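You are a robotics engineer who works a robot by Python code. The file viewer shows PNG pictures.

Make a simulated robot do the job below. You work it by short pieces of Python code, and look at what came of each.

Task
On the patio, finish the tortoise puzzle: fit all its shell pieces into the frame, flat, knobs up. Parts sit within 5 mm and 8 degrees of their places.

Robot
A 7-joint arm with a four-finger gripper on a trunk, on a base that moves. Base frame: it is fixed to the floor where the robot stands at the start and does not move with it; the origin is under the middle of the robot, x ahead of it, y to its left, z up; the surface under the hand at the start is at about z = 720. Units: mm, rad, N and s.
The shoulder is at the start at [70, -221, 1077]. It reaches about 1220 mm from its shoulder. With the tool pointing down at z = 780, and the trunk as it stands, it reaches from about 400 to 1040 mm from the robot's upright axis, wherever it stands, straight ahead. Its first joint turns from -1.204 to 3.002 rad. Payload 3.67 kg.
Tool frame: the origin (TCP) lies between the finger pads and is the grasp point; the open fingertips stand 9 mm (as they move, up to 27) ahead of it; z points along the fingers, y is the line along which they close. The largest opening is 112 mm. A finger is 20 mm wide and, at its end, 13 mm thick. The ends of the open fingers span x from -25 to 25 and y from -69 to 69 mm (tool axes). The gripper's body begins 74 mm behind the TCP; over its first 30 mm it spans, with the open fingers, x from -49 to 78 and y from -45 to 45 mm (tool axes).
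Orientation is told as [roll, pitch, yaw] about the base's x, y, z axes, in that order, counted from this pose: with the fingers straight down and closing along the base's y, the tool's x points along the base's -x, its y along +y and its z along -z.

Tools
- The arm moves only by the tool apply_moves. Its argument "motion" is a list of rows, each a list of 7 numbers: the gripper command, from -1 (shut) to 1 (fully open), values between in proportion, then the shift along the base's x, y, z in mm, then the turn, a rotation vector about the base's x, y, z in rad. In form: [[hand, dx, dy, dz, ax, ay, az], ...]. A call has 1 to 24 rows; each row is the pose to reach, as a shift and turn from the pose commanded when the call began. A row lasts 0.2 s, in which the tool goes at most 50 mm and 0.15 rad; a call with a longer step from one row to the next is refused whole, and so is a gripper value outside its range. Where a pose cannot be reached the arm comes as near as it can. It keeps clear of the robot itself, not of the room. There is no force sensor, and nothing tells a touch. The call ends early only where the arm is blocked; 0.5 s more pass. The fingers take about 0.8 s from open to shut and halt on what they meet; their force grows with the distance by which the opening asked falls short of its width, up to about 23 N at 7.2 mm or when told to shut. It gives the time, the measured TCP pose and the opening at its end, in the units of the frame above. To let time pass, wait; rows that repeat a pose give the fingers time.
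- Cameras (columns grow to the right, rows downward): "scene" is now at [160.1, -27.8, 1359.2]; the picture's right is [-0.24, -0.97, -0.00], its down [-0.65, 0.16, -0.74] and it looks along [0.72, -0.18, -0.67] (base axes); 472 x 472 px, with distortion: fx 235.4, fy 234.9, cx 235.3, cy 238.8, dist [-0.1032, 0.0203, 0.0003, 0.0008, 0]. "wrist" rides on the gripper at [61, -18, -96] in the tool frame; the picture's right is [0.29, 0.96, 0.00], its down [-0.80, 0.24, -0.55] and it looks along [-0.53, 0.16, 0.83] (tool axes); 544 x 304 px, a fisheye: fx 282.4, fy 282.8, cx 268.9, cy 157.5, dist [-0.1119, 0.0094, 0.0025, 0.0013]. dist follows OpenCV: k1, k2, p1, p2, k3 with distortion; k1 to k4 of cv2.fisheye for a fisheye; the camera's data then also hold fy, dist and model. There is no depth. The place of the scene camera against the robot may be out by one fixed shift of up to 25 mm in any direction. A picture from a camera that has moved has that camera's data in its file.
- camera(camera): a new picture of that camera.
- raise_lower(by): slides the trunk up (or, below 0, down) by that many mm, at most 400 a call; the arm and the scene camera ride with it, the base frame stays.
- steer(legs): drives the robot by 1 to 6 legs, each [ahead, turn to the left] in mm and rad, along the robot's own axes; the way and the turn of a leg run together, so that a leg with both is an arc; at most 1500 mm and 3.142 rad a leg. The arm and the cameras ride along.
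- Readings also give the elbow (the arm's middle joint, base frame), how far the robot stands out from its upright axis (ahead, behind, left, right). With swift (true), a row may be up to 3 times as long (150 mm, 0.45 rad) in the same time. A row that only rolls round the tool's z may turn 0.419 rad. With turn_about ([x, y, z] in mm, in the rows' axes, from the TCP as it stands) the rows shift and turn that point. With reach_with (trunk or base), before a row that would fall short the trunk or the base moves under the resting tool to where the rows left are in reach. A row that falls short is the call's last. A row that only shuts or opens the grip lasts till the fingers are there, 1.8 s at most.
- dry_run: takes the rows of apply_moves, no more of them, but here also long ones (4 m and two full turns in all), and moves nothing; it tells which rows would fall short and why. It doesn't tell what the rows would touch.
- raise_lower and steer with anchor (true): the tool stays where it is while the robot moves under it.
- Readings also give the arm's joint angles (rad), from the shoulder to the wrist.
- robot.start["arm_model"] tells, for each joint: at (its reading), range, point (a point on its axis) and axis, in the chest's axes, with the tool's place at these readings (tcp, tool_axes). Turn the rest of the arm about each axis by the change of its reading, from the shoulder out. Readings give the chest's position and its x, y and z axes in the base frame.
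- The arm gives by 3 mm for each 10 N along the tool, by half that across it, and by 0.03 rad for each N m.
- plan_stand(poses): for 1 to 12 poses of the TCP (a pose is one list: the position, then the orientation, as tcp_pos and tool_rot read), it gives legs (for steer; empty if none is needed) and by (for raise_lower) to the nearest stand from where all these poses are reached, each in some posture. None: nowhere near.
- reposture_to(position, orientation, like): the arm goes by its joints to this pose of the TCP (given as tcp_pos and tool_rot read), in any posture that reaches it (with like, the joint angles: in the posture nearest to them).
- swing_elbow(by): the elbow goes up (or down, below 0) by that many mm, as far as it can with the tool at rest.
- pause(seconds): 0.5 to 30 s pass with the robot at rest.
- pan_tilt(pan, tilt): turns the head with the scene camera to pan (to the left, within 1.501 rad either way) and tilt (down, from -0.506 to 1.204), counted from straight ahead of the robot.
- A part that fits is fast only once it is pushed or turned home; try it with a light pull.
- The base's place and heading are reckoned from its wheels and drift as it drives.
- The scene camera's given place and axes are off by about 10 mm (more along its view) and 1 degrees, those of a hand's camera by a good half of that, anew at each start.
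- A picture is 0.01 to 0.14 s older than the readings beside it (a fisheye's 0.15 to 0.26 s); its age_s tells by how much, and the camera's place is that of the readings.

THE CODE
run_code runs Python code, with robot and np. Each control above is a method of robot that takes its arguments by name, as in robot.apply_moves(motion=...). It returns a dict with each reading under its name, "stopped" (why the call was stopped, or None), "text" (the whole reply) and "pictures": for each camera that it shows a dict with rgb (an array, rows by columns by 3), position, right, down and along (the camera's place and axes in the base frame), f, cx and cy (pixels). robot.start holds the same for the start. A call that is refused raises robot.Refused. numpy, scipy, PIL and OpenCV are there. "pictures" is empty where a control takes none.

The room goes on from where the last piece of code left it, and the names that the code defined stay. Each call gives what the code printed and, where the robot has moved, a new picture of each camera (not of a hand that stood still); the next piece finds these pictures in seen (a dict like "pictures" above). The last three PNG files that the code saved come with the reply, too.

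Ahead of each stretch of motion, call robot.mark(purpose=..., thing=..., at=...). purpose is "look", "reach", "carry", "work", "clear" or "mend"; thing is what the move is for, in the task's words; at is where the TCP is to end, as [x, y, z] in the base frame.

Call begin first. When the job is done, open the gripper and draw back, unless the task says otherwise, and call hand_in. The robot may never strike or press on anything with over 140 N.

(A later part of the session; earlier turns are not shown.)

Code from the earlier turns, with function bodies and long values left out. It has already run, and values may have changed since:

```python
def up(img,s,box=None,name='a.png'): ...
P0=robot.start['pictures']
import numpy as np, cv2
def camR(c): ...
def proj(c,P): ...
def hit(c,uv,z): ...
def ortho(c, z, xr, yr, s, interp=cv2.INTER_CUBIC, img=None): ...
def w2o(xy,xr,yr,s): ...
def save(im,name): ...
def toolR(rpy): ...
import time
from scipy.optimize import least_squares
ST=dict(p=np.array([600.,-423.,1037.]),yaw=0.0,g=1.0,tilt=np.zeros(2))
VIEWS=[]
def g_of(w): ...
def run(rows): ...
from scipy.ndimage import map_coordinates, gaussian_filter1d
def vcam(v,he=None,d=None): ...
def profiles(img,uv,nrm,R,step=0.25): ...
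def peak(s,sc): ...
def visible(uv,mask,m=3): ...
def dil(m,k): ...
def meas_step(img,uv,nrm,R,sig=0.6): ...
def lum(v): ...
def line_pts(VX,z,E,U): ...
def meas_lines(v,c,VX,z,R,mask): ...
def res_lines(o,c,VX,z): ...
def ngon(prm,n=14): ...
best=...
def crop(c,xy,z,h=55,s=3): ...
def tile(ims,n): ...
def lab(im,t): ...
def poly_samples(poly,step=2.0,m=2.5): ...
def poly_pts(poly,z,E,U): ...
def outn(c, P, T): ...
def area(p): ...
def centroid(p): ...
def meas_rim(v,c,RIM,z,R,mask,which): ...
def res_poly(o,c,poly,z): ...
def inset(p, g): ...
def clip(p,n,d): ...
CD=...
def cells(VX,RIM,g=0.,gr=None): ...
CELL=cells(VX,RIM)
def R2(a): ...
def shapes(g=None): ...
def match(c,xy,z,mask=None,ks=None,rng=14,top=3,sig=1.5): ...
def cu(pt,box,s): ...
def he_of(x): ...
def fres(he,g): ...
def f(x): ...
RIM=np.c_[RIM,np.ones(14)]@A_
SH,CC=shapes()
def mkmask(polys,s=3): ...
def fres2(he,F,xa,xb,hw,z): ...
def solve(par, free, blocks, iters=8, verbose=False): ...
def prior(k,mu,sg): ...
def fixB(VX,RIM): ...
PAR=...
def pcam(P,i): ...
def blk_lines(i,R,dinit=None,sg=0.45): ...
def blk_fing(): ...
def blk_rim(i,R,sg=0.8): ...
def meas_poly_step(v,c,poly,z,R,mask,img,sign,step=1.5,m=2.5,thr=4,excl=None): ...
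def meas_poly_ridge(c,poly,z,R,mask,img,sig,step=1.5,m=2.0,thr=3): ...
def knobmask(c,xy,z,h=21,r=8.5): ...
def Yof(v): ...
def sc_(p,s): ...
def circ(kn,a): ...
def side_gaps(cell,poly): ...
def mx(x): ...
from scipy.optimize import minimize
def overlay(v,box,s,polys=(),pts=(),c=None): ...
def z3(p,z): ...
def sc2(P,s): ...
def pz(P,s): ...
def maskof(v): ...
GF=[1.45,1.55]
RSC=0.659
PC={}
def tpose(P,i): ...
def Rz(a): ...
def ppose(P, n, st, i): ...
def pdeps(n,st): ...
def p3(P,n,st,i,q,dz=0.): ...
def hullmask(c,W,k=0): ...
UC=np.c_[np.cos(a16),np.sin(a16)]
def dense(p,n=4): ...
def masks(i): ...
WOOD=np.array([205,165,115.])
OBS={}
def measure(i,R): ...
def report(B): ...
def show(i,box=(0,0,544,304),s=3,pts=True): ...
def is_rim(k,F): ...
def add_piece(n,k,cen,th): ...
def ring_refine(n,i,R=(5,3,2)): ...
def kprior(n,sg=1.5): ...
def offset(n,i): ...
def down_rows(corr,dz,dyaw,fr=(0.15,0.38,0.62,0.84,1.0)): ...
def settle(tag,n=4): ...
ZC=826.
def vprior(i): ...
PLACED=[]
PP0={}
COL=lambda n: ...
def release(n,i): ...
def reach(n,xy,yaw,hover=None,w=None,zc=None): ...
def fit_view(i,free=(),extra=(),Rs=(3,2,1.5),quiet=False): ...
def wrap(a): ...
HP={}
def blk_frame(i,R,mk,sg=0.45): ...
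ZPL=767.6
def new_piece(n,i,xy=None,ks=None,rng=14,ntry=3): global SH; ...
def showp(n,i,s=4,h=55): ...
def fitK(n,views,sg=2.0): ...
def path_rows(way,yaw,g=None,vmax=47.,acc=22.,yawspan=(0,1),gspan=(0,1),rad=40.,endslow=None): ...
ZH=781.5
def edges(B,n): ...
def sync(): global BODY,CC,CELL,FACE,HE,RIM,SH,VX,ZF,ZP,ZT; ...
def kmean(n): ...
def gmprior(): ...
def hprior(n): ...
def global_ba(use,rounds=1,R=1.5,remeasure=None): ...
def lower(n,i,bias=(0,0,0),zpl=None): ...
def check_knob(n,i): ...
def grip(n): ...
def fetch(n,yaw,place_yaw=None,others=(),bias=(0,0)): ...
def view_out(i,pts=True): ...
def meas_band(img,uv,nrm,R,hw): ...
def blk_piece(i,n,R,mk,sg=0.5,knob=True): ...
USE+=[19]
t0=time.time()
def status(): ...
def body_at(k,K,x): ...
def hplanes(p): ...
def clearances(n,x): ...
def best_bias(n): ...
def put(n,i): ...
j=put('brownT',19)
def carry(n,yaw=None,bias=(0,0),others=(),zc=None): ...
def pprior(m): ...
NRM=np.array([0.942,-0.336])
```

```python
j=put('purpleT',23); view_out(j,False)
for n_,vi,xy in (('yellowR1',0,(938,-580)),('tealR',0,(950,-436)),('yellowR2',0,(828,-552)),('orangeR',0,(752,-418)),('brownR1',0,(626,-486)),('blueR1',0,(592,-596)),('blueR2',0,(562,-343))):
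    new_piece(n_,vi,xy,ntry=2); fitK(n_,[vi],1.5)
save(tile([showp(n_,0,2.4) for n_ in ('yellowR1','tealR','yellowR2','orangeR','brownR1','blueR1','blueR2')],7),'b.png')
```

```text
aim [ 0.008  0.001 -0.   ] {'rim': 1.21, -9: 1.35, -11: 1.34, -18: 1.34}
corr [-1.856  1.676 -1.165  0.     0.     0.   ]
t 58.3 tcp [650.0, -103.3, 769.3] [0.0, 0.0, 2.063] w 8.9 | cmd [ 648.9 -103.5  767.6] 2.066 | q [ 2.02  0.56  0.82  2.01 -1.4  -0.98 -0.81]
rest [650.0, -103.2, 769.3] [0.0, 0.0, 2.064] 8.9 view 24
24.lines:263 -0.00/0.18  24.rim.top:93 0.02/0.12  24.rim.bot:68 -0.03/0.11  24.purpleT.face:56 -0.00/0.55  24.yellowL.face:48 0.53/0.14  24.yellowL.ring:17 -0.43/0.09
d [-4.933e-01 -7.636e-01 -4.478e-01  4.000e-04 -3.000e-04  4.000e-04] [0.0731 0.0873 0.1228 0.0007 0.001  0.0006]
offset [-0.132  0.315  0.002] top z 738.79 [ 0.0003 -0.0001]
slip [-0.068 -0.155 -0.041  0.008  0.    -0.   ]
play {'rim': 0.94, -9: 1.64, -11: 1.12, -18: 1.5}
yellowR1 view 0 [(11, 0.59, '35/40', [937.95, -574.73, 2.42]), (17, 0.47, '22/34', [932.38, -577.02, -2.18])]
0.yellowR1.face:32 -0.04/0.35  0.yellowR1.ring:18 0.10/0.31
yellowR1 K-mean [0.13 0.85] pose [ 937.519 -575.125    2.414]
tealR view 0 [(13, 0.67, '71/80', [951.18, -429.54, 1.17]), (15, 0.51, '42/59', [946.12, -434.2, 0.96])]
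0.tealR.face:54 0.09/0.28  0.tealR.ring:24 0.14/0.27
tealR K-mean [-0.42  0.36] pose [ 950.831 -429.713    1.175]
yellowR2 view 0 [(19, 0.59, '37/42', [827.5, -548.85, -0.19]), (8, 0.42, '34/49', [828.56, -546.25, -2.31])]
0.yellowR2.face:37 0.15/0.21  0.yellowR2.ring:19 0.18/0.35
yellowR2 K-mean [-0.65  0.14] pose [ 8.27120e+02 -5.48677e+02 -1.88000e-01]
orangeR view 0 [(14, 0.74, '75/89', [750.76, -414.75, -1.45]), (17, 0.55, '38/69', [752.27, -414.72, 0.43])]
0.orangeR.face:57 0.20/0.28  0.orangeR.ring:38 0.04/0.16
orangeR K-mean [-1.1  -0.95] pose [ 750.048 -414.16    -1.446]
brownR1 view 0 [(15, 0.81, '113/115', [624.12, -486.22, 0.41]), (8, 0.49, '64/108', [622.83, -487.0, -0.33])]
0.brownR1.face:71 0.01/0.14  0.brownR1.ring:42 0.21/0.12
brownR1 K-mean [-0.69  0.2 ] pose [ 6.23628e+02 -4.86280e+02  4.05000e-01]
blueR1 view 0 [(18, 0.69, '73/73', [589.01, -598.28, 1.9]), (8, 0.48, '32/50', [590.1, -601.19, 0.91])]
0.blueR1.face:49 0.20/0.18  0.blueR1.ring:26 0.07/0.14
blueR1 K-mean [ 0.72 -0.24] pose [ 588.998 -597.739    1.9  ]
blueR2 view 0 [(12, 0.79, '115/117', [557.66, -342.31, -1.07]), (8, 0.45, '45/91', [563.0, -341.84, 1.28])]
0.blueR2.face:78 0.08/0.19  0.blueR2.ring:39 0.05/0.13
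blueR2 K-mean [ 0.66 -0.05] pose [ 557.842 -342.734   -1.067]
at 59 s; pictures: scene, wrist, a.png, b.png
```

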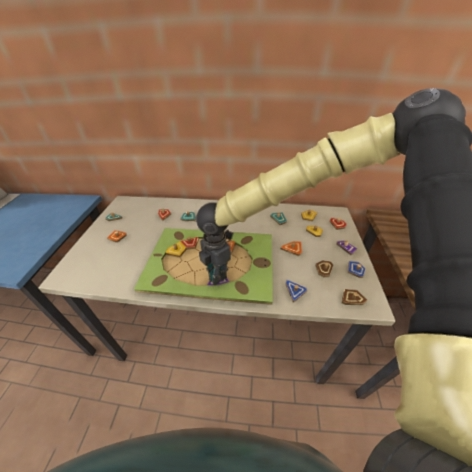

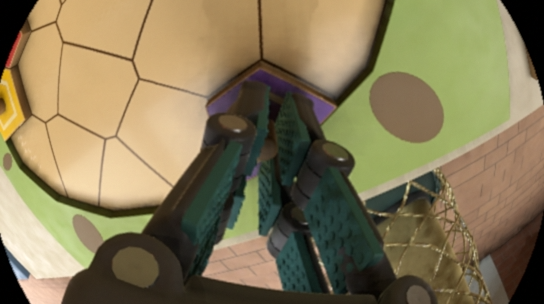

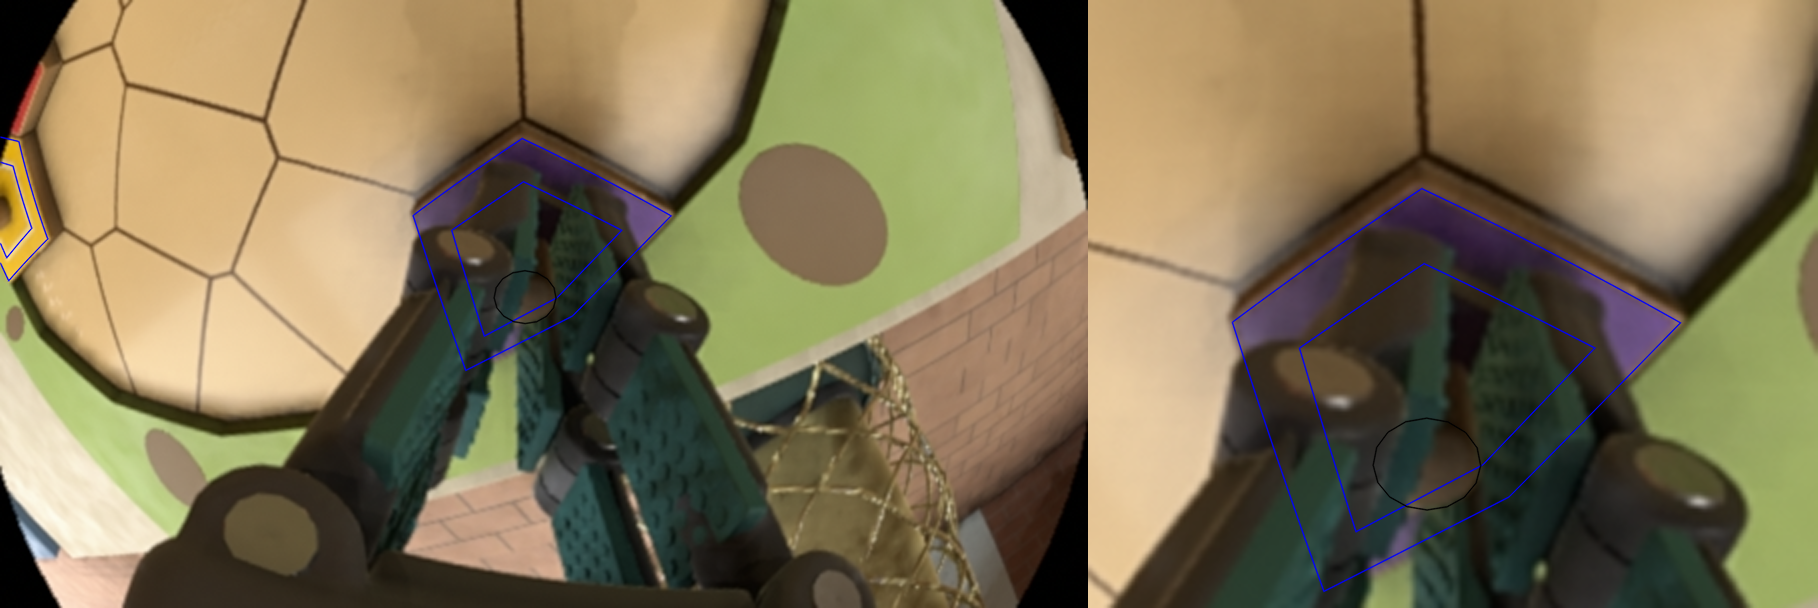

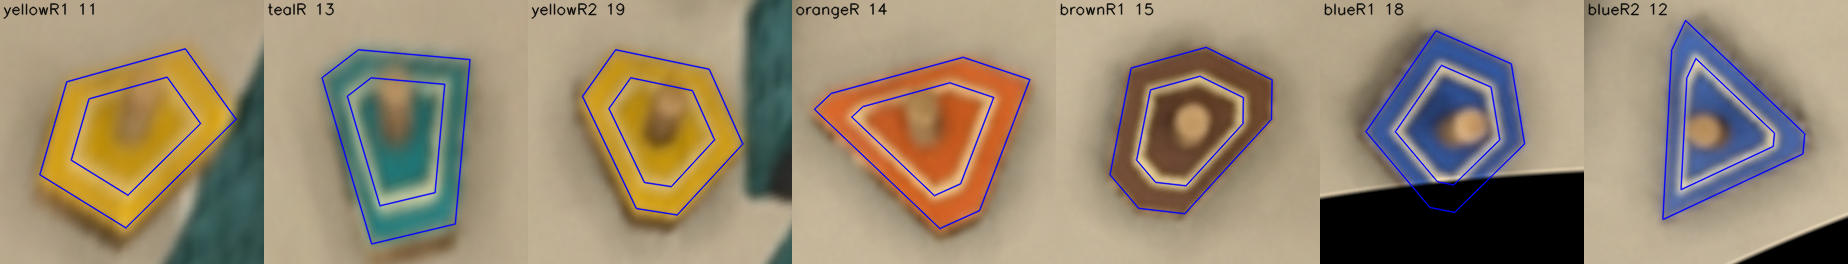

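```python
ZPL=766.9
def add_seen(i,names,R=(5,3,2)):
    # bring table pieces that a view shows into the model
    v=VIEWS[i]; v.setdefault('st',{}); got=[]
    for m in names:
        v['st'][m]='table'; B=blk_piece(i,m,4,masks(i))
        if sum(len(b[0].o['E']) for b in B)<40: v['st'].pop(m); continue
        old=PAR['pt_'+m].copy()
        for r_ in R: solve(PAR,['pt_'+m],blk_piece(i,m,r_,masks(i))+[prior('pt_'+m,old,np.array([2,2,0.05]))])
        B=blk_piece(i,m,1.5,masks(i)); r=np.concatenate([b[0](PAR) for b in B]) if B else np.array([9.])
        print('seen',m,'in',i,(PAR['pt_'+m]-old).round(2),len(r),round(float(np.std(r)),2)); got.append(m)
    return got
def todo(): return [m for m in PC if m not in PLACED]
RIGHT=['yellowR1','tealR','yellowR2','orangeR','brownR1','blueR1','blueR2']
VIEWS[22]['st']={m:'placed' for m in ('redL','orangeL2','yellowL','brownT')}
add_seen(22,RIGHT); add_seen(19,['orangeR'])
USE+=[22,24]; release('purpleT',24); global_ba(USE,1,remeasure=[19,22,24]); status(); print({m:PAR['pt_'+m].round(1).tolist() for m in RIGHT})
i=fetch('yellowR1',1.2)
```

```text
seen yellowR2 in 22 [-1.47 -1.61  0.01] 105 0.35
seen orangeR in 22 [-0.48 -1.43  0.01] 90 0.54
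seen orangeR in 19 [-0.19  3.07 -0.02] 133 0.3
t 59.4 tcp [649.2, -102.8, 766.8] [0.002, 0.0, 2.064] w 19.8 | cmd [ 648.9 -103.5  767.6] 2.066 | q [ 2.02  0.56  0.82  2.01 -1.4  -0.97 -0.81]
z [np.float64(727.27), np.float64(736.11), np.float64(727.94), np.float64(737.49)] gm [1.635 1.    0.554 0.626 0.533 0.972] he [ 3.9783e+00  1.1160e-01 -1.1358e+00 -6.2000e-03  3.4000e-03 -1.1800e-02]
redL(2) [0.993, 0.345, 0.001]; orangeL2(6) [-0.333, 0.43, 0.008]; yellowL(1) [0.138, 0.287, -0.004]; brownT(5) [0.246, 0.548, 0.004]; purpleT(10) [-0.132, 0.315, 0.002]
{'yellowR1': [937.5, -575.1, 2.4], 'tealR': [950.8, -429.7, 1.2], 'yellowR2': [825.4, -549.0, -0.2], 'orangeR': [750.0, -413.9, -1.4], 'brownR1': [623.6, -486.3, 0.4], 'blueR1': [589.0, -597.7, 1.9], 'blueR2': [557.8, -342.7, -1.1]}
18 every row is in reach
t 64.0 tcp [936.1, -574.2, 758.0] [0.0, 0.003, 1.202] w 29.7 | cmd [ 937.5 -575.1  759. ] 1.2 | q [ 1.76  0.7   0.8   0.86 -1.01 -1.21 -1.21]
knob off [1.3 0.2] turn 0.011 inliers 67 / 73
t 64.8 tcp [936.6, -574.0, 758.1] [0.0, 0.003, 1.202] w 8.6 | cmd [ 937.5 -575.1  759. ] 1.2 | q [ 1.76  0.7   0.8   0.85 -1.01 -1.21 -1.21]
26.yellowR1.face:68 0.06/0.68  26.yellowR1.ring:6 0.36/0.35
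in hand [ 3.1200e-01 -1.8700e-01  3.0468e+01  1.2410e+00 -1.0000e-03  0.0000e+00]
20 every row is in reach
t 69.4 tcp [678.4, -55.4, 781.2] [0.0, 0.0, -1.242] w 8.6 | cmd [678.6 -56.2 781.5] -1.245 | q [ 2.28  0.13  0.45  1.92 -0.82 -0.6   2.18]
rest [678.3, -54.9, 781.1] [0.0, 0.0, -1.242] 8.6 view 27
27.lines:151 -0.00/0.13  27.rim.top:79 0.02/0.13  27.rim.bot:34 0.08/0.11  27.yellowR1.face:63 -0.19/0.79  27.yellowR1.ring:6 -0.03/0.25  27.redL.face:98 0.16/0.27  27.redL.ring:52 -0.08/0.21  27.yellowL.face:114 0.59/0.50  27.yellowL.ring:64 -0.09/0.20  27.purpleT.face:67 -0.23/0.57  27.purpleT.ring:40 -0.28/0.47
z [np.float64(727.29), np.float64(736.12), np.float64(728.02), np.float64(737.52)] gm [1.685 1.    0.574 0.626 0.454 0.985] he [ 3.9865e+00  1.0760e-01 -1.1459e+00 -6.0000e-03  3.3000e-03 -1.2200e-02]
redL(2) [1.056, 0.298, 0.002]; orangeL2(6) [-0.23, 0.386, 0.008]; yellowL(1) [0.246, 0.218, -0.002]; brownT(5) [0.246, 0.548, 0.004]; purpleT(10) [-0.73, 1.117, 0.029]
in hand [-1.9700e-01 -3.3300e-01  3.0394e+01  1.2640e+00 -1.0000e-03  1.0000e-03] K [0.07 0.12]
offset (array([-0.94637943,  1.52176963,  0.02109883]), np.float64(751.3218107830912), array([-0.00027525,  0.00016202]))
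  (27, 'yellowR1', 'face') [(0, 25, -0.41), (1, 11, 0.79), (4, 27, -0.24)]
  (27, 'yellowR1', 'ring') [(0, 4, -0.14), (4, 2, 0.22)]
at 70 s; pictures: scene, wrist, a.png
```

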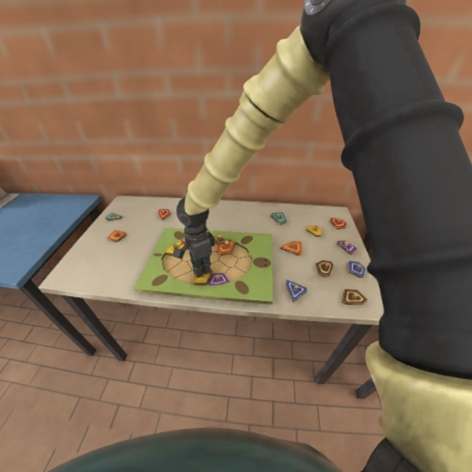

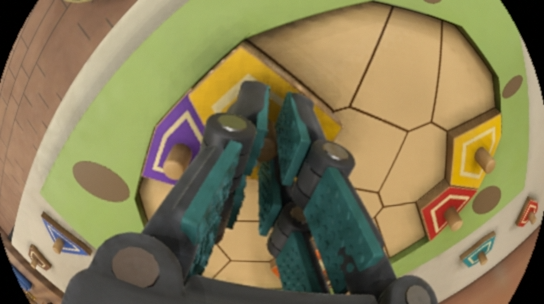

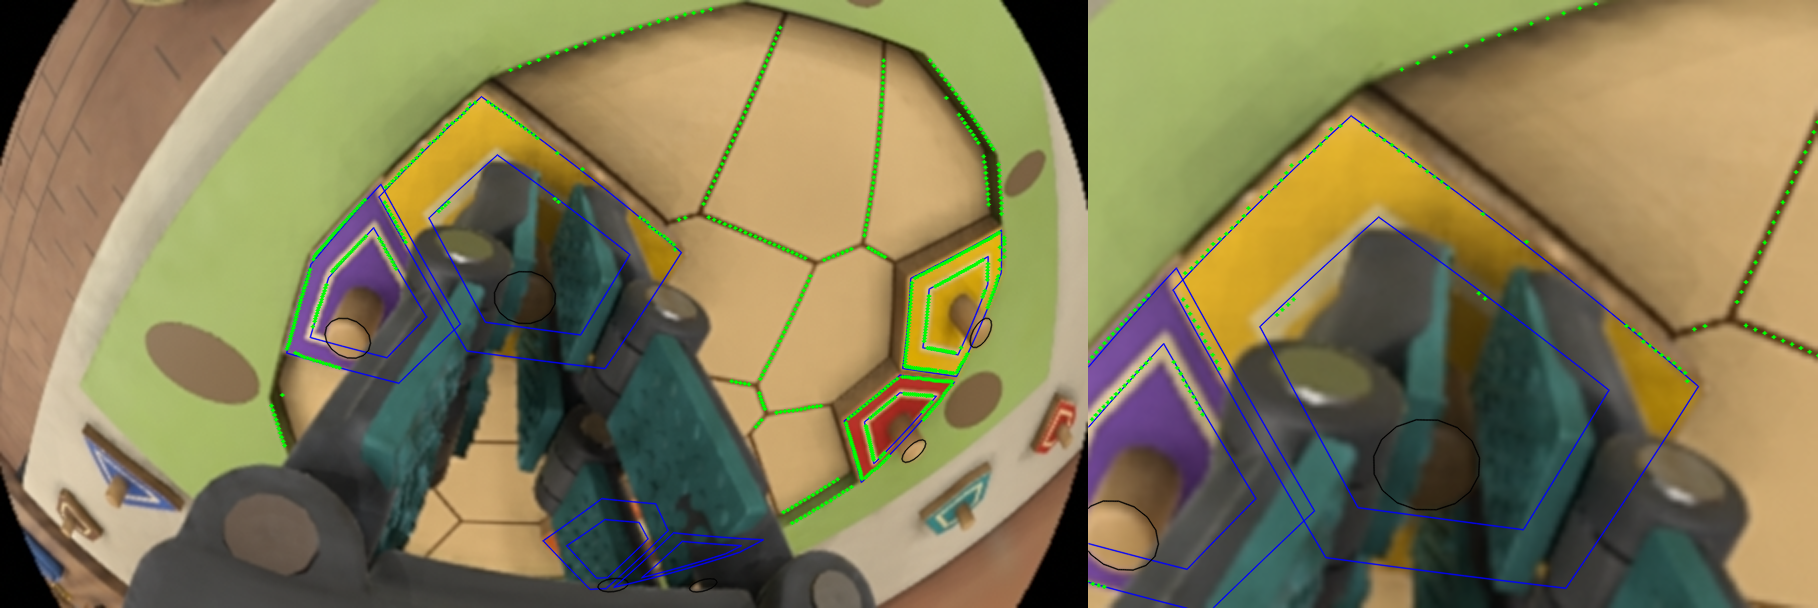

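```python
global_ba(USE,2,remeasure=[27]); measure(27,1.5); status(); edges(OBS[27],'purpleT'); edges(OBS[27],'yellowR1'); print(PAR['K_purpleT']-kmean('purpleT'),offset('purpleT',24),offset('yellowR1',27))
b=best_bias('yellowR1')
box=(130,35,260,200)
save(np.hstack([overlay(VIEWS[27],box,6),show(27,box,6,True)]),'a.png')
```

```text
z [np.float64(727.33), np.float64(736.15), np.float64(728.05), np.float64(737.51)] gm [1.683 1.    0.576 0.626 0.449 0.986] he [ 3.9836e+00  1.0220e-01 -1.1578e+00 -6.0000e-03  3.3000e-03 -1.2300e-02]
redL(2) [1.077, 0.31, 0.002]; orangeL2(6) [-0.207, 0.362, 0.008]; yellowL(1) [0.277, 0.26, -0.002]; brownT(5) [0.246, 0.548, 0.004]; purpleT(10) [-0.839, 1.207, 0.028]
  (27, 'purpleT', 'face') [(0, 23, -0.76), (1, 29, 0.27), (2, 16, 0.12)]
  (27, 'purpleT', 'ring') [(0, 15, -0.11), (1, 14, 0.11), (4, 10, 0.03)]
  (27, 'yellowR1', 'face') [(0, 27, -0.21), (1, 11, 0.59), (4, 27, 0.09)]
  (27, 'yellowR1', 'ring') [(0, 3, 0.02), (4, 2, 0.42)]
[-0.16634594  1.02847304] (array([0.10815802, 0.21348312, 0.00821687]), np.float64(738.7004340791902), array([-0.00040103, -0.00047156])) (array([-1.05489   ,  1.69299446,  0.02057526]), np.float64(751.3117184286914), array([-0.00038549,  0.00022387]))
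aim [0.352 0.489 0.   ] {'rim': 1.44, 10: 0.7, -12: 0.84, -16: 0.92, -18: 1.64}
at 70 s; pictures: a.png
```

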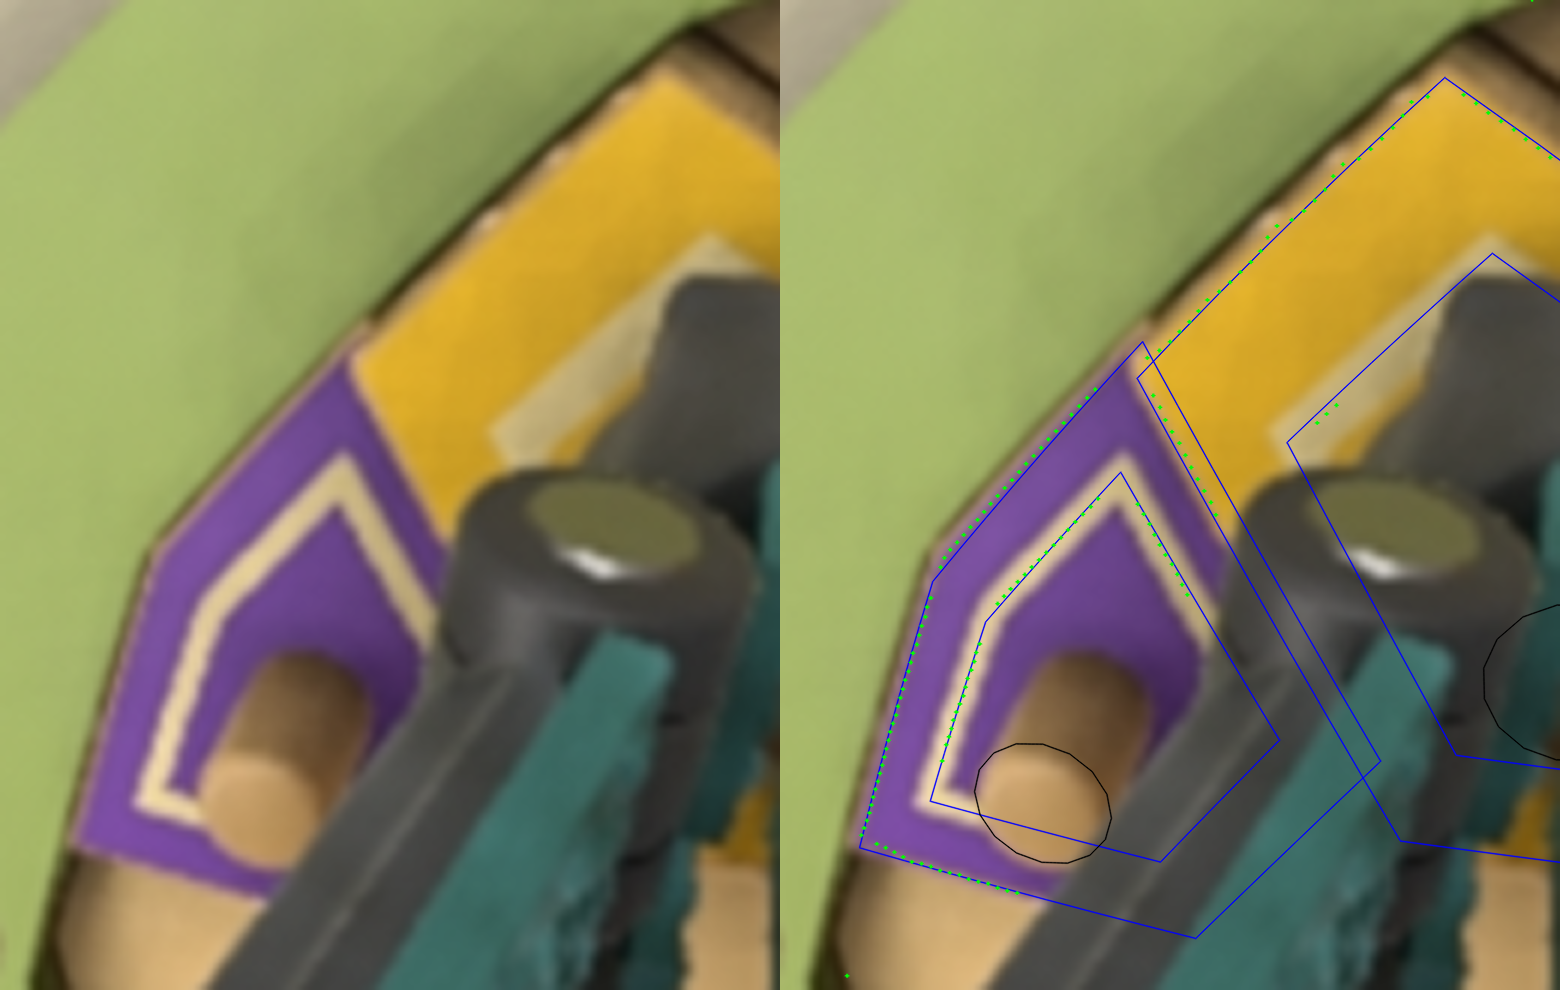

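```python
for i_ in (11,23,24): edges(OBS[i_],'purpleT')
print([ (i_,list(VIEWS[i_].get('st',{}))) for i_ in (11,12,21)])
VIEWS[11]['st']['purpleT']='table'; VIEWS[12]['st']['purpleT']='table'; VIEWS[21]['st']['purpleT']='table'; USE.append(21)
PAR['K_purpleT']=kmean('purpleT')+[0.2,0.2]
global_ba(USE,3,R=2,remeasure=[11,12,21,23,24,27]); status()
for i_ in (11,12,21,23,24,27): measure(i_,1.5); edges(OBS[i_],'purpleT')
print(PAR['K_purpleT']-kmean('purpleT'),PAR['ph_purpleT'].round(3),offset('purpleT',24),offset('yellowR1',27))
print(CELL[10].round(1))
ims=[]
for i_,z in ((27,737.5),(11,728.05)):
    c=pcam(PAR,i_); st=VIEWS[i_]['st']['purpleT']; xy=ppose(PAR,'purpleT',st,i_)[1][:2]; xr=(xy[0]-45,xy[0]+45); yr=(xy[1]-45,xy[1]+45); im=ortho(c,z,xr,yr,8).copy(); q=FACE[10]-PAR['K_purpleT']
    for P_,col in ((p3(PAR,'purpleT',st,i_,q),(0,0,255)),(p3(PAR,'purpleT',st,i_,(BODY[10]-PAR['K_purpleT'])*0.626),(0,0,255)),(p3(PAR,'purpleT',st,i_,UC*7),(0,0,0)),(RIM,(255,0,0))):
        cv2.polylines(im,[np.round(w2o(P_[:,:2],xr,yr,8)*16).astype(np.int32)],True,col,1,cv2.LINE_AA,4)
    ims.append(im)
save(np.hstack(ims),'a.png')
```

```text
(11, 'purpleT', 'face') [(0, 10, -0.37), (1, 18, -0.14), (2, 24, 0.38), (3, 19, -0.09), (4, 29, 0.11)]
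  (11, 'purpleT', 'ring') [(0, 3, -0.21), (1, 8, 0.0), (2, 14, -0.03), (3, 11, -0.31), (4, 18, 0.02)]
  (23, 'purpleT', 'face') [(1, 7, -0.24), (2, 32, -0.15), (3, 20, -0.08), (4, 3, -0.74)]
  (24, 'purpleT', 'face') [(1, 1, 0.75), (2, 32, 0.03), (3, 20, 0.12), (4, 3, -0.7)]
[(11, ['orangeL2', 'brownT', 'redL', 'purpleT']), (12, ['orangeL2', 'brownT', 'redL']), (21, ['redL', 'orangeL2', 'yellowL', 'brownT'])]
z [np.float64(727.33), np.float64(736.14), np.float64(728.03), np.float64(737.51)] gm [1.669 1.    0.621 0.627 0.473 1.017] he [ 3.9550e+00  1.0230e-01 -1.1078e+00 -5.9000e-03  3.4000e-03 -1.2300e-02]
redL(2) [1.085, 0.318, 0.002]; orangeL2(6) [-0.198, 0.357, 0.009]; yellowL(1) [0.274, 0.293, -0.002]; brownT(5) [0.246, 0.548, 0.004]; purpleT(10) [-0.87, 1.262, 0.029]
  (11, 'purpleT', 'face') [(0, 10, -0.34), (1, 18, -0.0), (2, 24, 0.42), (3, 19, -0.03), (4, 29, 0.14)]
  (11, 'purpleT', 'ring') [(0, 3, -0.23), (1, 8, 0.06), (2, 14, 0.03), (3, 11, -0.22), (4, 17, 0.05)]
  (12, 'purpleT', 'face') [(0, 10, -0.28), (1, 19, 0.05), (2, 23, 0.31), (3, 19, -0.09), (4, 30, 0.05)]
  (12, 'purpleT', 'ring') [(0, 3, -0.19), (1, 9, 0.0), (2, 14, 0.0), (3, 11, -0.23), (4, 18, 0.04)]
  (21, 'purpleT', 'face') [(0, 18, -0.38), (2, 18, -0.08), (3, 2, -1.14), (4, 7, -0.39)]
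  (21, 'purpleT', 'ring') [(0, 2, 0.67), (2, 12, 0.03), (3, 1, -1.02), (4, 7, 0.05)]
  (23, 'purpleT', 'face') [(1, 6, -0.41), (2, 29, -0.14), (3, 20, -0.01), (4, 3, -0.61)]
  (24, 'purpleT', 'face') [(1, 6, 0.75), (2, 29, 0.02), (3, 19, 0.16), (4, 3, -0.57)]
  (27, 'purpleT', 'face') [(0, 23, -0.66), (1, 29, 0.31), (2, 16, 0.02)]
  (27, 'purpleT', 'ring') [(0, 15, -0.14), (1, 15, 0.07), (4, 10, 0.0)]
[-0.04420217  0.70758355] [ 1.3100e-01 -3.9600e-01  3.0202e+01 -2.0550e+00  1.0000e-03 -1.0000e-03] (array([0.01318658, 0.47387258, 0.0095223 ]), np.float64(738.6081148196093), array([-0.00079439, -0.00100207])) (array([-1.05541706,  2.0209437 ,  0.01504973]), np.float64(751.6968683568583), array([-0.00032952,  0.00062174]))
[[ 636.   -63.8]
 [ 627.6 -100.9]
 [ 632.5 -141.4]
 [ 674.9 -127.6]
 [ 680.8  -92.6]]
at 70 s; pictures: a.png
```

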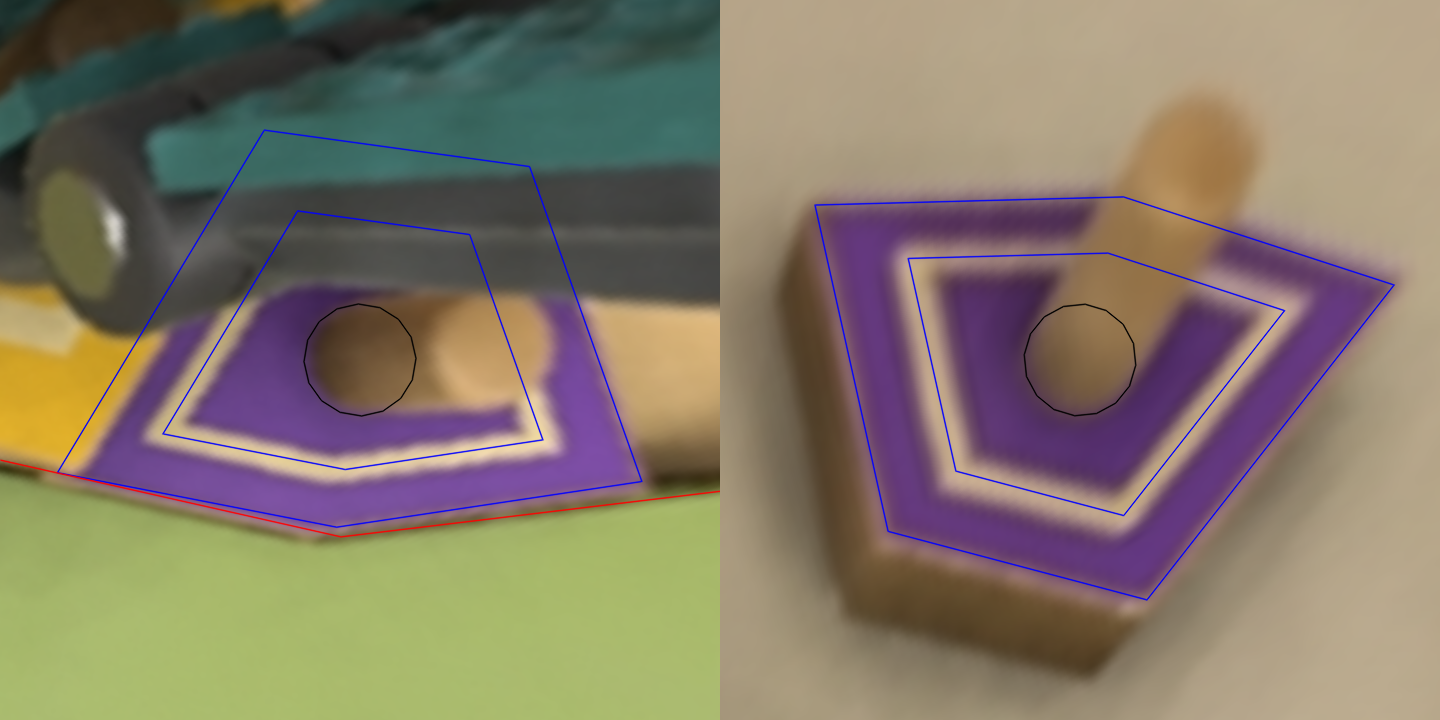

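```python
def rim_index(F):
    out=[]
    for e in range(len(F)):
        m=(F[e]+F[(e+1)%len(F)])/2; t=F[(e+1)%len(F)]-F[e]; t/=np.linalg.norm(t); ok=-1
        for j in range(len(RIM)):
            d=RIM[(j+1)%14]-RIM[j]; d/=np.linalg.norm(d)
            if d@t>0.9999 and abs((m-RIM[j])@[-d[1],d[0]])<3: ok=j
        out.append(ok)
    return np.array(out)
def blk_piece(i,n,R,mk,sg=0.5,knob=True):
    v=VIEWS[i]; st=v['st'][n]; c=pcam(PAR,i); F=FACE[PC[n]['cell']].copy(); K=PAR['K_'+n]; f=v['rgb'].astype(np.float32); out=[]
    Rp,tp=ppose(PAR,n,st,i); qc=(tp-c['position'])@camR(c)
    if qc[2]<0.45*np.linalg.norm(qc): return []
    hm=(dil(mk['hand'],3) if st!='hand' else False)
    m=dil(mk['g']|mk['kn'],3)|hm; res=282/np.linalg.norm(qc); ri=rim_index(F); rimside=ri>=0; RM0=RIM.copy()
    dp=['he','gm','d%d'%i]+pdeps(n,st)
    def model(P,o,ds=0):
        gm=P['gm']; g,s=(gm[0],gm[1]) if o['kind']=='face' else (gm[2],gm[3])
        return (o['q']+o['Wr']@(P['RIM']-RM0)-o['no']*(g+gm[4]*o['rim'])[:,None]-P['K_'+n])*(s+ds)
    def smp(kind,step,mg):
        E,U=poly_samples((F-K)*(1 if kind=='face' else RSC),step,mg); q,T=poly_pts(F,0,E,U); no=np.c_[T[:,1],-T[:,0]]
        q=q[:,:2]+no*np.where(rimside[E],GF[1],GF[0])[:,None]; Wr=np.zeros((len(E),14))
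        for a_ in np.nonzero(rimside[E])[0]:
            j=ri[E[a_]]; d=RM0[(j+1)%14]-RM0[j]; u=(q[a_]-RM0[j])@d/(d@d); Wr[a_,j]=1-u; Wr[a_,(j+1)%14]=u
        o=dict(q=q,no=no,rim=rimside[E]*1.0,E=E,kind=kind,Wr=Wr)
        uv,nn=outn(c,p3(PAR,n,st,i,model(PAR,o)),T@Rp.T); return o,uv,nn
    uv=proj(c,p3(PAR,n,st,i,dense(F-K,12)*0.86)); ok=visible(uv,m)
    if ok.sum()<3: return []
    iu=np.round(uv[ok]).astype(int); col=np.median(f[iu[:,1],iu[:,0]],0); ch=col/np.linalg.norm(col)
    def chan(t):
        if n.startswith('yellow'): d=t-(t@ch)*ch
        elif n.startswith('orange'): d=t-0.85*(t@ch)*ch
        elif n.startswith('brown'): d=np.array([.55,.7,.45])
        else: d=t-0.6*(t@ch)*ch
        return f@(d/np.linalg.norm(d)).astype(np.float32)
    for kind in ('face','ring'):
        if kind=='face' and st=='placed' and res<1.45: continue
        o,uv,nn=smp(kind,max(1.2,1.8/res),2.0 if kind=='face' else 2.8); ok=visible(uv,m,4)
        if kind=='ring':
            hw=np.abs(((proj(c,p3(PAR,n,st,i,model(PAR,o,0.07)))-uv)*nn).sum(1)); ok&=visible(uv+nn*hw[:,None],m,3)&visible(uv-nn*hw[:,None],m,3)
        if ok.sum()<2: continue
        if kind=='face': mm,a=meas_step(chan(WOOD),uv[ok],nn[ok],R); g=a>4; sgm=sg*(1.4 if st=='hand' else 2.2 if res>1.45 else 3.5)
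        else: mm,a=meas_band(chan(np.array([245,220,165.])),uv[ok],nn[ok],R,hw[ok]); g=a>8; sgm=sg*(1.4 if st=='hand' else 0.8)
        if g.sum()<4: continue
        o={k:(x[ok][g] if k!='kind' else x) for k,x in o.items()}; o.update(m=mm[g],n=nn[ok][g])
        fn=lambda P,o=o,sgm=sgm:((proj(pcam(P,i),p3(P,n,st,i,model(P,o)))-o['m'])*o['n']).sum(1)/sgm
        fn.o=o; fn.tag=(i,n,kind); fn.sg=sgm; out.append((fn,dp+(['RIM'] if o['rim'].any() else []),1.0))
    return out
_cc={}
def pcam(P,i):
    key=(i,P['he'].tobytes(),P['d%d'%i].tobytes())
    if key not in _cc:
        if len(_cc)>3000: _cc.clear()
        c=vcam(VIEWS[i],he_of(P['he']),P['d%d'%i]); c['R']=np.stack([c['right'],c['down'],c['along']],1); _cc[key]=c
    return _cc[key]
_camR=camR
def camR(c):
    if 'R' in c: return c['R']
    R=np.stack([c['right'],c['down'],c['along']],1).astype(float); u,_,vt=np.linalg.svd(R); return u@vt
R_old=RIM.copy(); t0=time.time(); global_ba(USE,3,R=1.5); print(time.time()-t0); status(); print((RIM-R_old).round(2).T)
for i_ in (11,23,24,27): measure(i_,1.5); edges(OBS[i_],'purpleT')
edges(OBS[27],'yellowR1')
print([(m,(PAR['K_'+m]-kmean(m)).round(2).tolist()) for m in PC]); print([(m,PAR['ph_'+m][:3].round(2).tolist()) for m in HP]); print(offset('purpleT',24)[0],offset('yellowR1',27)); b=best_bias('yellowR1')
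for i_ in USE:
    for b in OBS[i_]:
        if b[0].tag[1]=='rim':
            E=b[0].o['E']; r=b[0](PAR)
            for e in range(14):
                if (E==e).sum()>3 and abs(np.median(r[E==e]))>0.3: print(b[0].tag,e,int((E==e).sum()),round(float(np.median(r[E==e])),2),end='; ')
print(RIM.round(1).tolist())
```

```text
14.378190994262695
z [np.float64(727.42), np.float64(736.22), np.float64(727.97), np.float64(737.53)] gm [1.624 1.    0.441 0.622 0.591 0.957] he [ 4.0562e+00  1.1530e-01 -1.2450e+00 -5.8000e-03  3.3000e-03 -1.2100e-02]
redL(2) [0.849, 0.461, 0.005]; orangeL2(6) [-0.285, 0.552, 0.01]; yellowL(1) [-0.018, 0.13, 0.003]; brownT(5) [0.246, 0.548, 0.004]; purpleT(10) [-0.274, 0.616, 0.005]
[[-0.28 -0.02  0.14  0.07 -1.72 -0.81  0.12  0.07  0.07 -0.01 -1.24 -0.1
  -0.06  0.56]
 [ 0.86  0.2   0.32  0.22 -2.58  3.99  0.04  0.11  0.06  0.1  -0.73 -0.07
   0.15 -0.57]]
  (11, 'purpleT', 'face') [(0, 10, 0.14), (1, 18, -0.06), (2, 24, 0.54), (3, 19, 0.2), (4, 30, 0.28)]
  (11, 'purpleT', 'ring') [(0, 3, 0.06), (1, 8, 0.01), (2, 14, 0.06), (3, 11, -0.13), (4, 18, 0.07)]
  (23, 'purpleT', 'face') [(1, 6, -0.35), (2, 29, -0.23), (3, 21, 0.03), (4, 3, -0.42)]
  (24, 'purpleT', 'face') [(1, 6, 0.82), (2, 29, -0.06), (3, 20, 0.2), (4, 3, -0.38)]
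  (27, 'purpleT', 'face') [(0, 20, 0.03), (1, 32, 0.26), (2, 16, 0.35)]
  (27, 'purpleT', 'ring') [(0, 14, 0.02), (1, 18, -0.08), (4, 10, 0.05)]
  (27, 'yellowR1', 'face') [(0, 27, -0.11), (1, 11, -0.01), (3, 5, 0.0), (4, 26, 0.21)]
  (27, 'yellowR1', 'ring') [(0, 2, -0.16), (4, 2, 0.34)]
[('redL', [0.02, 0.03]), ('orangeL2', [0.1, -0.01]), ('orangeL1', [-0.73, 0.38]), ('brownT', [0.12, -0.71]), ('yellowL', [0.06, -0.09]), ('purpleT', [-0.02, -0.14]), ('tealT', [-0.17, -1.17]), ('redT', [0.13, 0.14]), ('yellowR1', [-0.24, -0.24]), ('tealR', [-0.14, 0.03]), ('yellowR2', [-0.51, 0.26]), ('orangeR', [-0.41, -0.16]), ('brownR1', [-0.27, 0.01]), ('blueR1', [0.2, -0.12]), ('blueR2', [0.49, -0.03])]
[('orangeL2', [0.08, -0.43, 30.39]), ('redL', [-0.08, -0.04, 29.86]), ('yellowL', [-0.43, -0.16, 29.7]), ('brownT', [0.05, -0.35, 30.27]), ('purpleT', [-0.07, -0.17, 30.14]), ('yellowR1', [-0.15, -0.29, 30.2])]
[-0.01819626  0.59175437  0.00901416] (array([0.09868719, 1.67748234, 0.02393963]), np.float64(751.6414184821479), array([0.0015032 , 0.00152881]))
aim [ 0.19   0.227 -0.   ] {'rim': 1.3, 10: 1.03, -12: 1.11, -16: 1.12, -18: 1.47}
(4, 'rim', 'top') 7 20 0.33; (5, 'rim', 'top') 7 20 0.32; (23, 'rim', 'bot') 5 7 -0.91; [[843.0, 61.1], [793.0, 84.5], [735.6, 76.2], [682.1, 37.1], [642.8, -25.8], [626.2, -96.9], [635.1, -166.6], [667.4, -217.7], [717.9, -242.3], [775.3, -234.0], [827.6, -195.9], [867.9, -133.3], [885.0, -59.8], [875.7, 9.3]]
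at 70 s; pictures: none, as the robot has not moved
```

```python
def offs(p,g):
    no,d=hplanes(p); n2=np.roll(no,1,0); return p+g*(no+n2)/(1+(no*n2).sum(1))[:,None]
r=least_squares(lambda x:(offs(ngon(x),0.6)-RIM).ravel(),best.x,loss='soft_l1',f_scale=0.3); print(r.x,r.fun.reshape(-1,2).round(1).T)
PAR['ng']=r.x.copy()
def global_ba(use,rounds=1,R=1.5,remeasure=None):
    for _ in range(rounds):
        B=blk_fing()+[prior('VX',PAR['VX'],3),(lambda P:(offs(ngon(P['ng']),0.6)-P['RIM']).ravel()/0.08,['ng','RIM'],0),gmprior(),prior('zq',PAR['zf']+10,0.7)]; keys={'ng','RIM'}
        for i in use:
            b=measure(i,R) if (remeasure is None or i in remeasure or i not in OBS) else OBS[i]
            B+=b+[vprior(i)]; keys.add('d%d'%i)
            for x in b: keys|=set(x[1])
        for k in sorted(keys):
            if k.startswith('K_'): B.append(prior(k,kmean(k[2:]),0.3)[:2]+(3,))
            if k.startswith('ph_'): B.append(hprior(k[3:]))
            if k.startswith('pp_'): B.append(prior(k,PP0[k[3:]],np.array([0.4,0.4,0.01])))
            if k.startswith('pt_'): B.append(prior(k,PAR[k],np.array([3,3,0.1])))
        sd=solve(PAR,sorted(keys|{'he','fg','f70','gm'}),B,iters=3); sync()
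        for m,j in DOWN.items(): PP0[m]=offset(m,j)[0]
        for m in PLACED:
            if 'pp_'+m not in keys: PAR['pp_'+m]=PP0[m].copy()
    return sd
DOWN=dict(redL=8,orangeL2=12,yellowL=16,brownT=20,purpleT=24)
def release(n,i):
    e,zz,_=offset(n,i); PAR['pp_'+n]=e.copy(); PP0[n]=e.copy(); PLACED.append(n); DOWN[n]=i
    if i not in USE: USE.append(i)
    robot.mark(purpose='clear',thing=COL(n),at=[float(a) for a in ST['p']])
    run([[g_of(20),0,0,0,0,0,0]])
if np.abs(r.fun).max()<1.6:
    global_ba(USE,2); status(); print([(m,(PAR['K_'+m]-kmean(m)).round(2).tolist()) for m in PC]); print({m:PP0[m].round(3).tolist() for m in PP0}); print(offset('yellowR1',27))
    j=put('yellowR1',27); view_out(j,False)
```

```text
[ 755.38995148  -78.81861976 -167.88518032 -123.68800654    1.244592
    2.82742172] [[ 0.1  0.  -0.1 -0.1  0.2 -0.  -0.1  0.2 -0.2 -0.   1.2 -0.1 -0.4  0.1]
 [-0.5  0.2  0.1  0.1  0.9 -0.6  0.  -0.6 -0.1  0.1  1.1  0.5 -0.3 -0.4]]
z [np.float64(727.45), np.float64(736.28), np.float64(727.99), np.float64(737.59)] gm [1.642 1.    0.451 0.622 0.554 0.963] he [ 4.0598e+00  1.3430e-01 -1.2477e+00 -5.8000e-03  3.2000e-03 -1.1800e-02]
redL(2) [0.771, 0.487, 0.006]; orangeL2(6) [-0.346, 0.584, 0.01]; yellowL(1) [-0.073, 0.17, 0.002]; brownT(5) [0.329, 0.515, 0.008]; purpleT(10) [-0.381, 0.828, 0.009]
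[('redL', [0.06, 0.05]), ('orangeL2', [0.04, -0.22]), ('orangeL1', [-0.22, 0.09]), ('brownT', [0.07, -0.62]), ('yellowL', [0.06, -0.06]), ('purpleT', [-0.02, -0.06]), ('tealT', [0.02, -0.31]), ('redT', [0.03, 0.07]), ('yellowR1', [-0.11, -0.13]), ('tealR', [-0.04, -0.02]), ('yellowR2', [-0.06, -0.02]), ('orangeR', [-0.07, -0.01]), ('brownR1', [-0.03, -0.06]), ('blueR1', [0.08, -0.1]), ('blueR2', [0.09, -0.08])]
{'redL': [0.399, 0.155, 0.004], 'orangeL2': [-0.673, 0.313, 0.006], 'yellowL': [0.161, 0.006, 0.004], 'brownT': [0.329, 0.515, 0.008], 'purpleT': [-0.058, 0.64, 0.009]}
(array([-0.05794799,  1.69160999,  0.02226738]), np.float64(751.6493315775716), array([0.00098616, 0.00113648]))
aim [0.229 0.318 0.   ] {'rim': 1.35, 10: 0.93, -12: 1.02, -16: 1.07, -18: 1.54}
corr [ 0.287 -1.373 -1.963  0.     0.    -0.024]
t 71.2 tcp [678.8, -56.5, 768.2] [-0.002, 0.001, -1.264] w 8.6 | cmd [678.8 -57.6 766.9] -1.268 | q [ 2.26  0.11  0.44  1.92 -0.81 -0.57  2.2 ]
rest [678.8, -56.5, 768.1] [-0.002, 0.001, -1.264] 8.6 view 28
28.lines:172 0.02/0.11  28.rim.top:81 0.04/0.15  28.rim.bot:38 0.09/0.10  28.yellowR1.face:79 0.42/0.60  28.yellowR1.ring:4 0.11/0.43  28.redL.ring:54 0.03/0.19  28.yellowL.ring:67 -0.06/0.18  28.purpleT.face:73 0.06/0.18  28.purpleT.ring:41 -0.01/0.16
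d [-5.882e-01  2.526e-01  7.330e-02  1.000e-04 -8.000e-04  4.000e-04] [0.0609 0.0833 0.1286 0.001  0.0008 0.0005]
offset [0.381 0.576 0.001] top z 737.97 [ 0.0006 -0.0012]
slip [-0.264 -0.097  0.401 -0.005 -0.001  0.001]
play {'rim': 1.41, 10: 1.27, -12: 0.71, -16: 0.85, -18: 1.69}
at 72 s; pictures: scene, wrist, a.png
```

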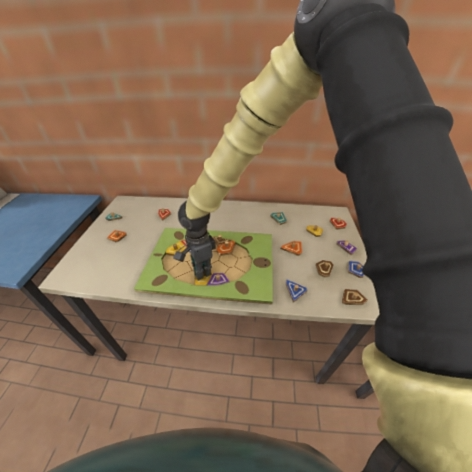

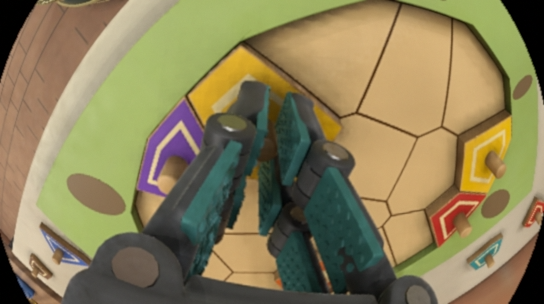

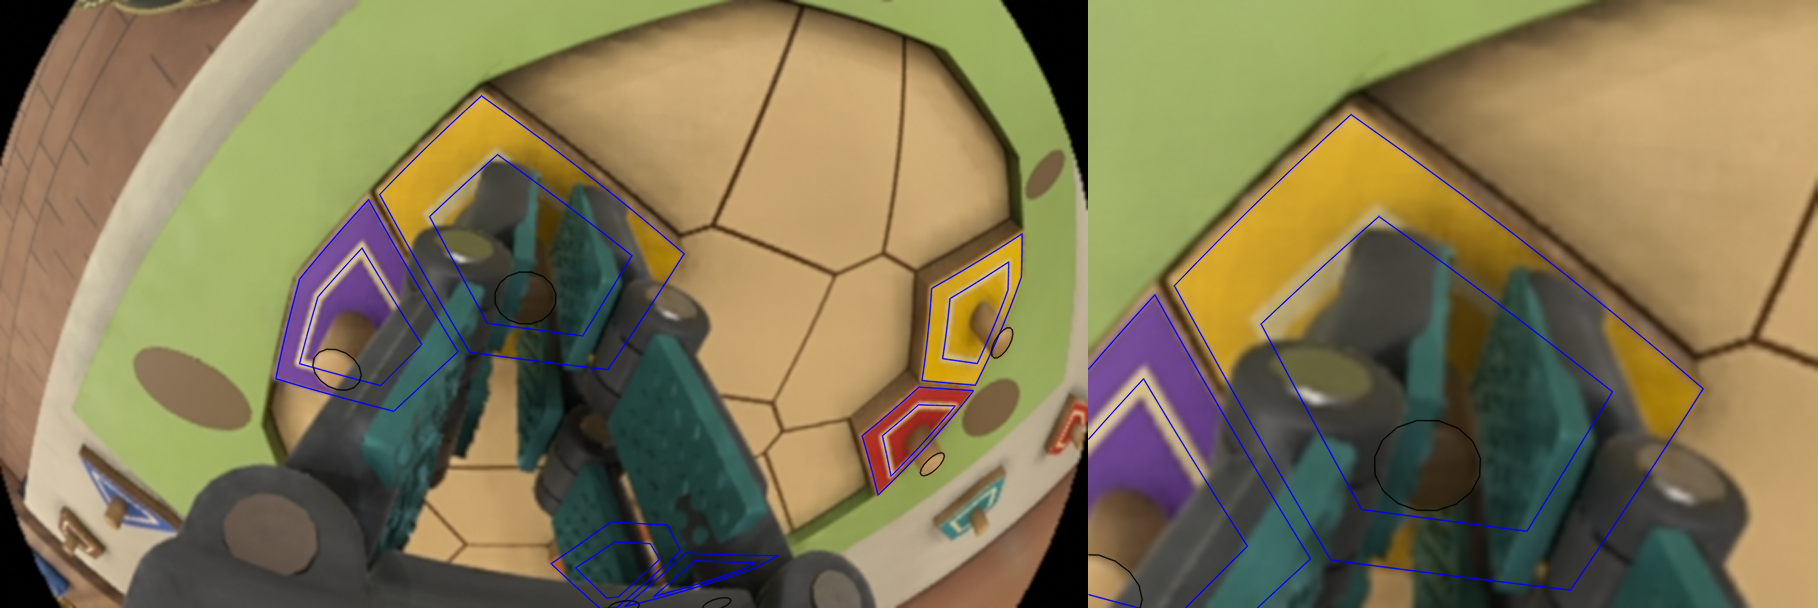

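```python
FF=np.array([0.0,-0.22,0])
def put(n,i):
    j=lower(n,i,best_bias(n)+FF); e=offset(n,j); print('play',{k:round(float(s.min()),2) for k,s in clearances(n,e[0]).items()}); return j
def status():
    print('z',[round(float(PAR[k][0]),2) for k in ('zf','zt','zp','zq')],'; '.join('%d:%s'%(PC[m]['cell'],np.round(PAR['pp_'+m],[2,2,3][0]+1).round(3).tolist()) for m in PLACED))
def report(B): print('  '.join('%s:%d %.1f/%.1f'%('.'.join(map(str,b[0].tag[1:])),len(r),np.mean(r),np.std(r)) for b in B if hasattr(b[0],'tag') for r in [b[0](PAR)]))
def view_out(i,pts=True):
    save(show(i,(40,0,504,260),2.6,pts),'a.png')
release('yellowR1',28)
i=fetch('blueR2',-1.0)
```

```text
t 72.9 tcp [678.4, -56.5, 766.8] [0.0, 0.002, -1.273] w 20.2 | cmd [678.8 -57.6 766.9] -1.268 | q [ 2.26  0.11  0.43  1.92 -0.81 -0.56  2.2 ]
12 every row is in reach
t 75.8 tcp [558.1, -340.6, 759.4] [0.005, 0.0, -1.001] w 30.0 | cmd [ 557. -342.  759.] -1.0 | q [ 2.46  0.54  0.03  2.22 -1.21 -0.46  1.84]
knob off [1.6 1.1] turn 0.002 inliers 78 / 78
t 76.5 tcp [558.3, -341.0, 759.0] [0.005, 0.0, -1.001] w 9.0 | cmd [ 557. -342.  759.] -1.0 | q [ 2.46  0.54  0.03  2.22 -1.21 -0.46  1.84]
blueR2.face:46 -0.0/0.3
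in hand [-0.108 -0.475 30.208 -0.057  0.     0.   ]
14 every row is in reach
t 79.8 tcp [683.2, -1.9, 781.6] [0.002, 0.0, 0.056] w 8.7 | cmd [682.3  -3.2 781.5] 0.061 | q [ 2.14  0.22  0.67  1.87 -1.06 -0.78  1.11]
rest [683.0, -3.5, 780.6] [0.002, 0.0, 0.056] 8.7 view 31
lines:207 0.0/0.1  rim.top:24 0.2/0.0  rim.bot:29 0.2/0.1  blueR2.face:48 -0.0/0.1  orangeL2.ring:46 0.1/0.1  brownT.ring:33 0.0/0.4  purpleT.face:93 0.0/0.2  purpleT.ring:43 -0.1/0.1  yellowR1.face:128 0.0/0.5  yellowR1.ring:100 -0.0/0.2
z [727.44, 736.25, 728.0, 737.63] 2:[0.658, 0.467, 0.007]; 6:[-0.369, 0.656, 0.011]; 1:[-0.192, 0.098, 0.003]; 5:[0.68, 0.058, 0.007]; 10:[-0.389, 0.839, 0.009]; 11:[0.568, 0.445, -0.011]
in hand [-0.143 -0.376 30.201 -0.052  0.     0.   ] K [0.11 0.1 ]
offset (array([0.29624776, 0.18390309, 0.00578375]), np.float64(751.2981972770281), array([ 0.00310042, -0.00099836]))
  (31, 'blueR2', 'face') [(1, 22, -0.0), (2, 26, -0.01)]
at 80 s; pictures: scene, wrist, a.png
```

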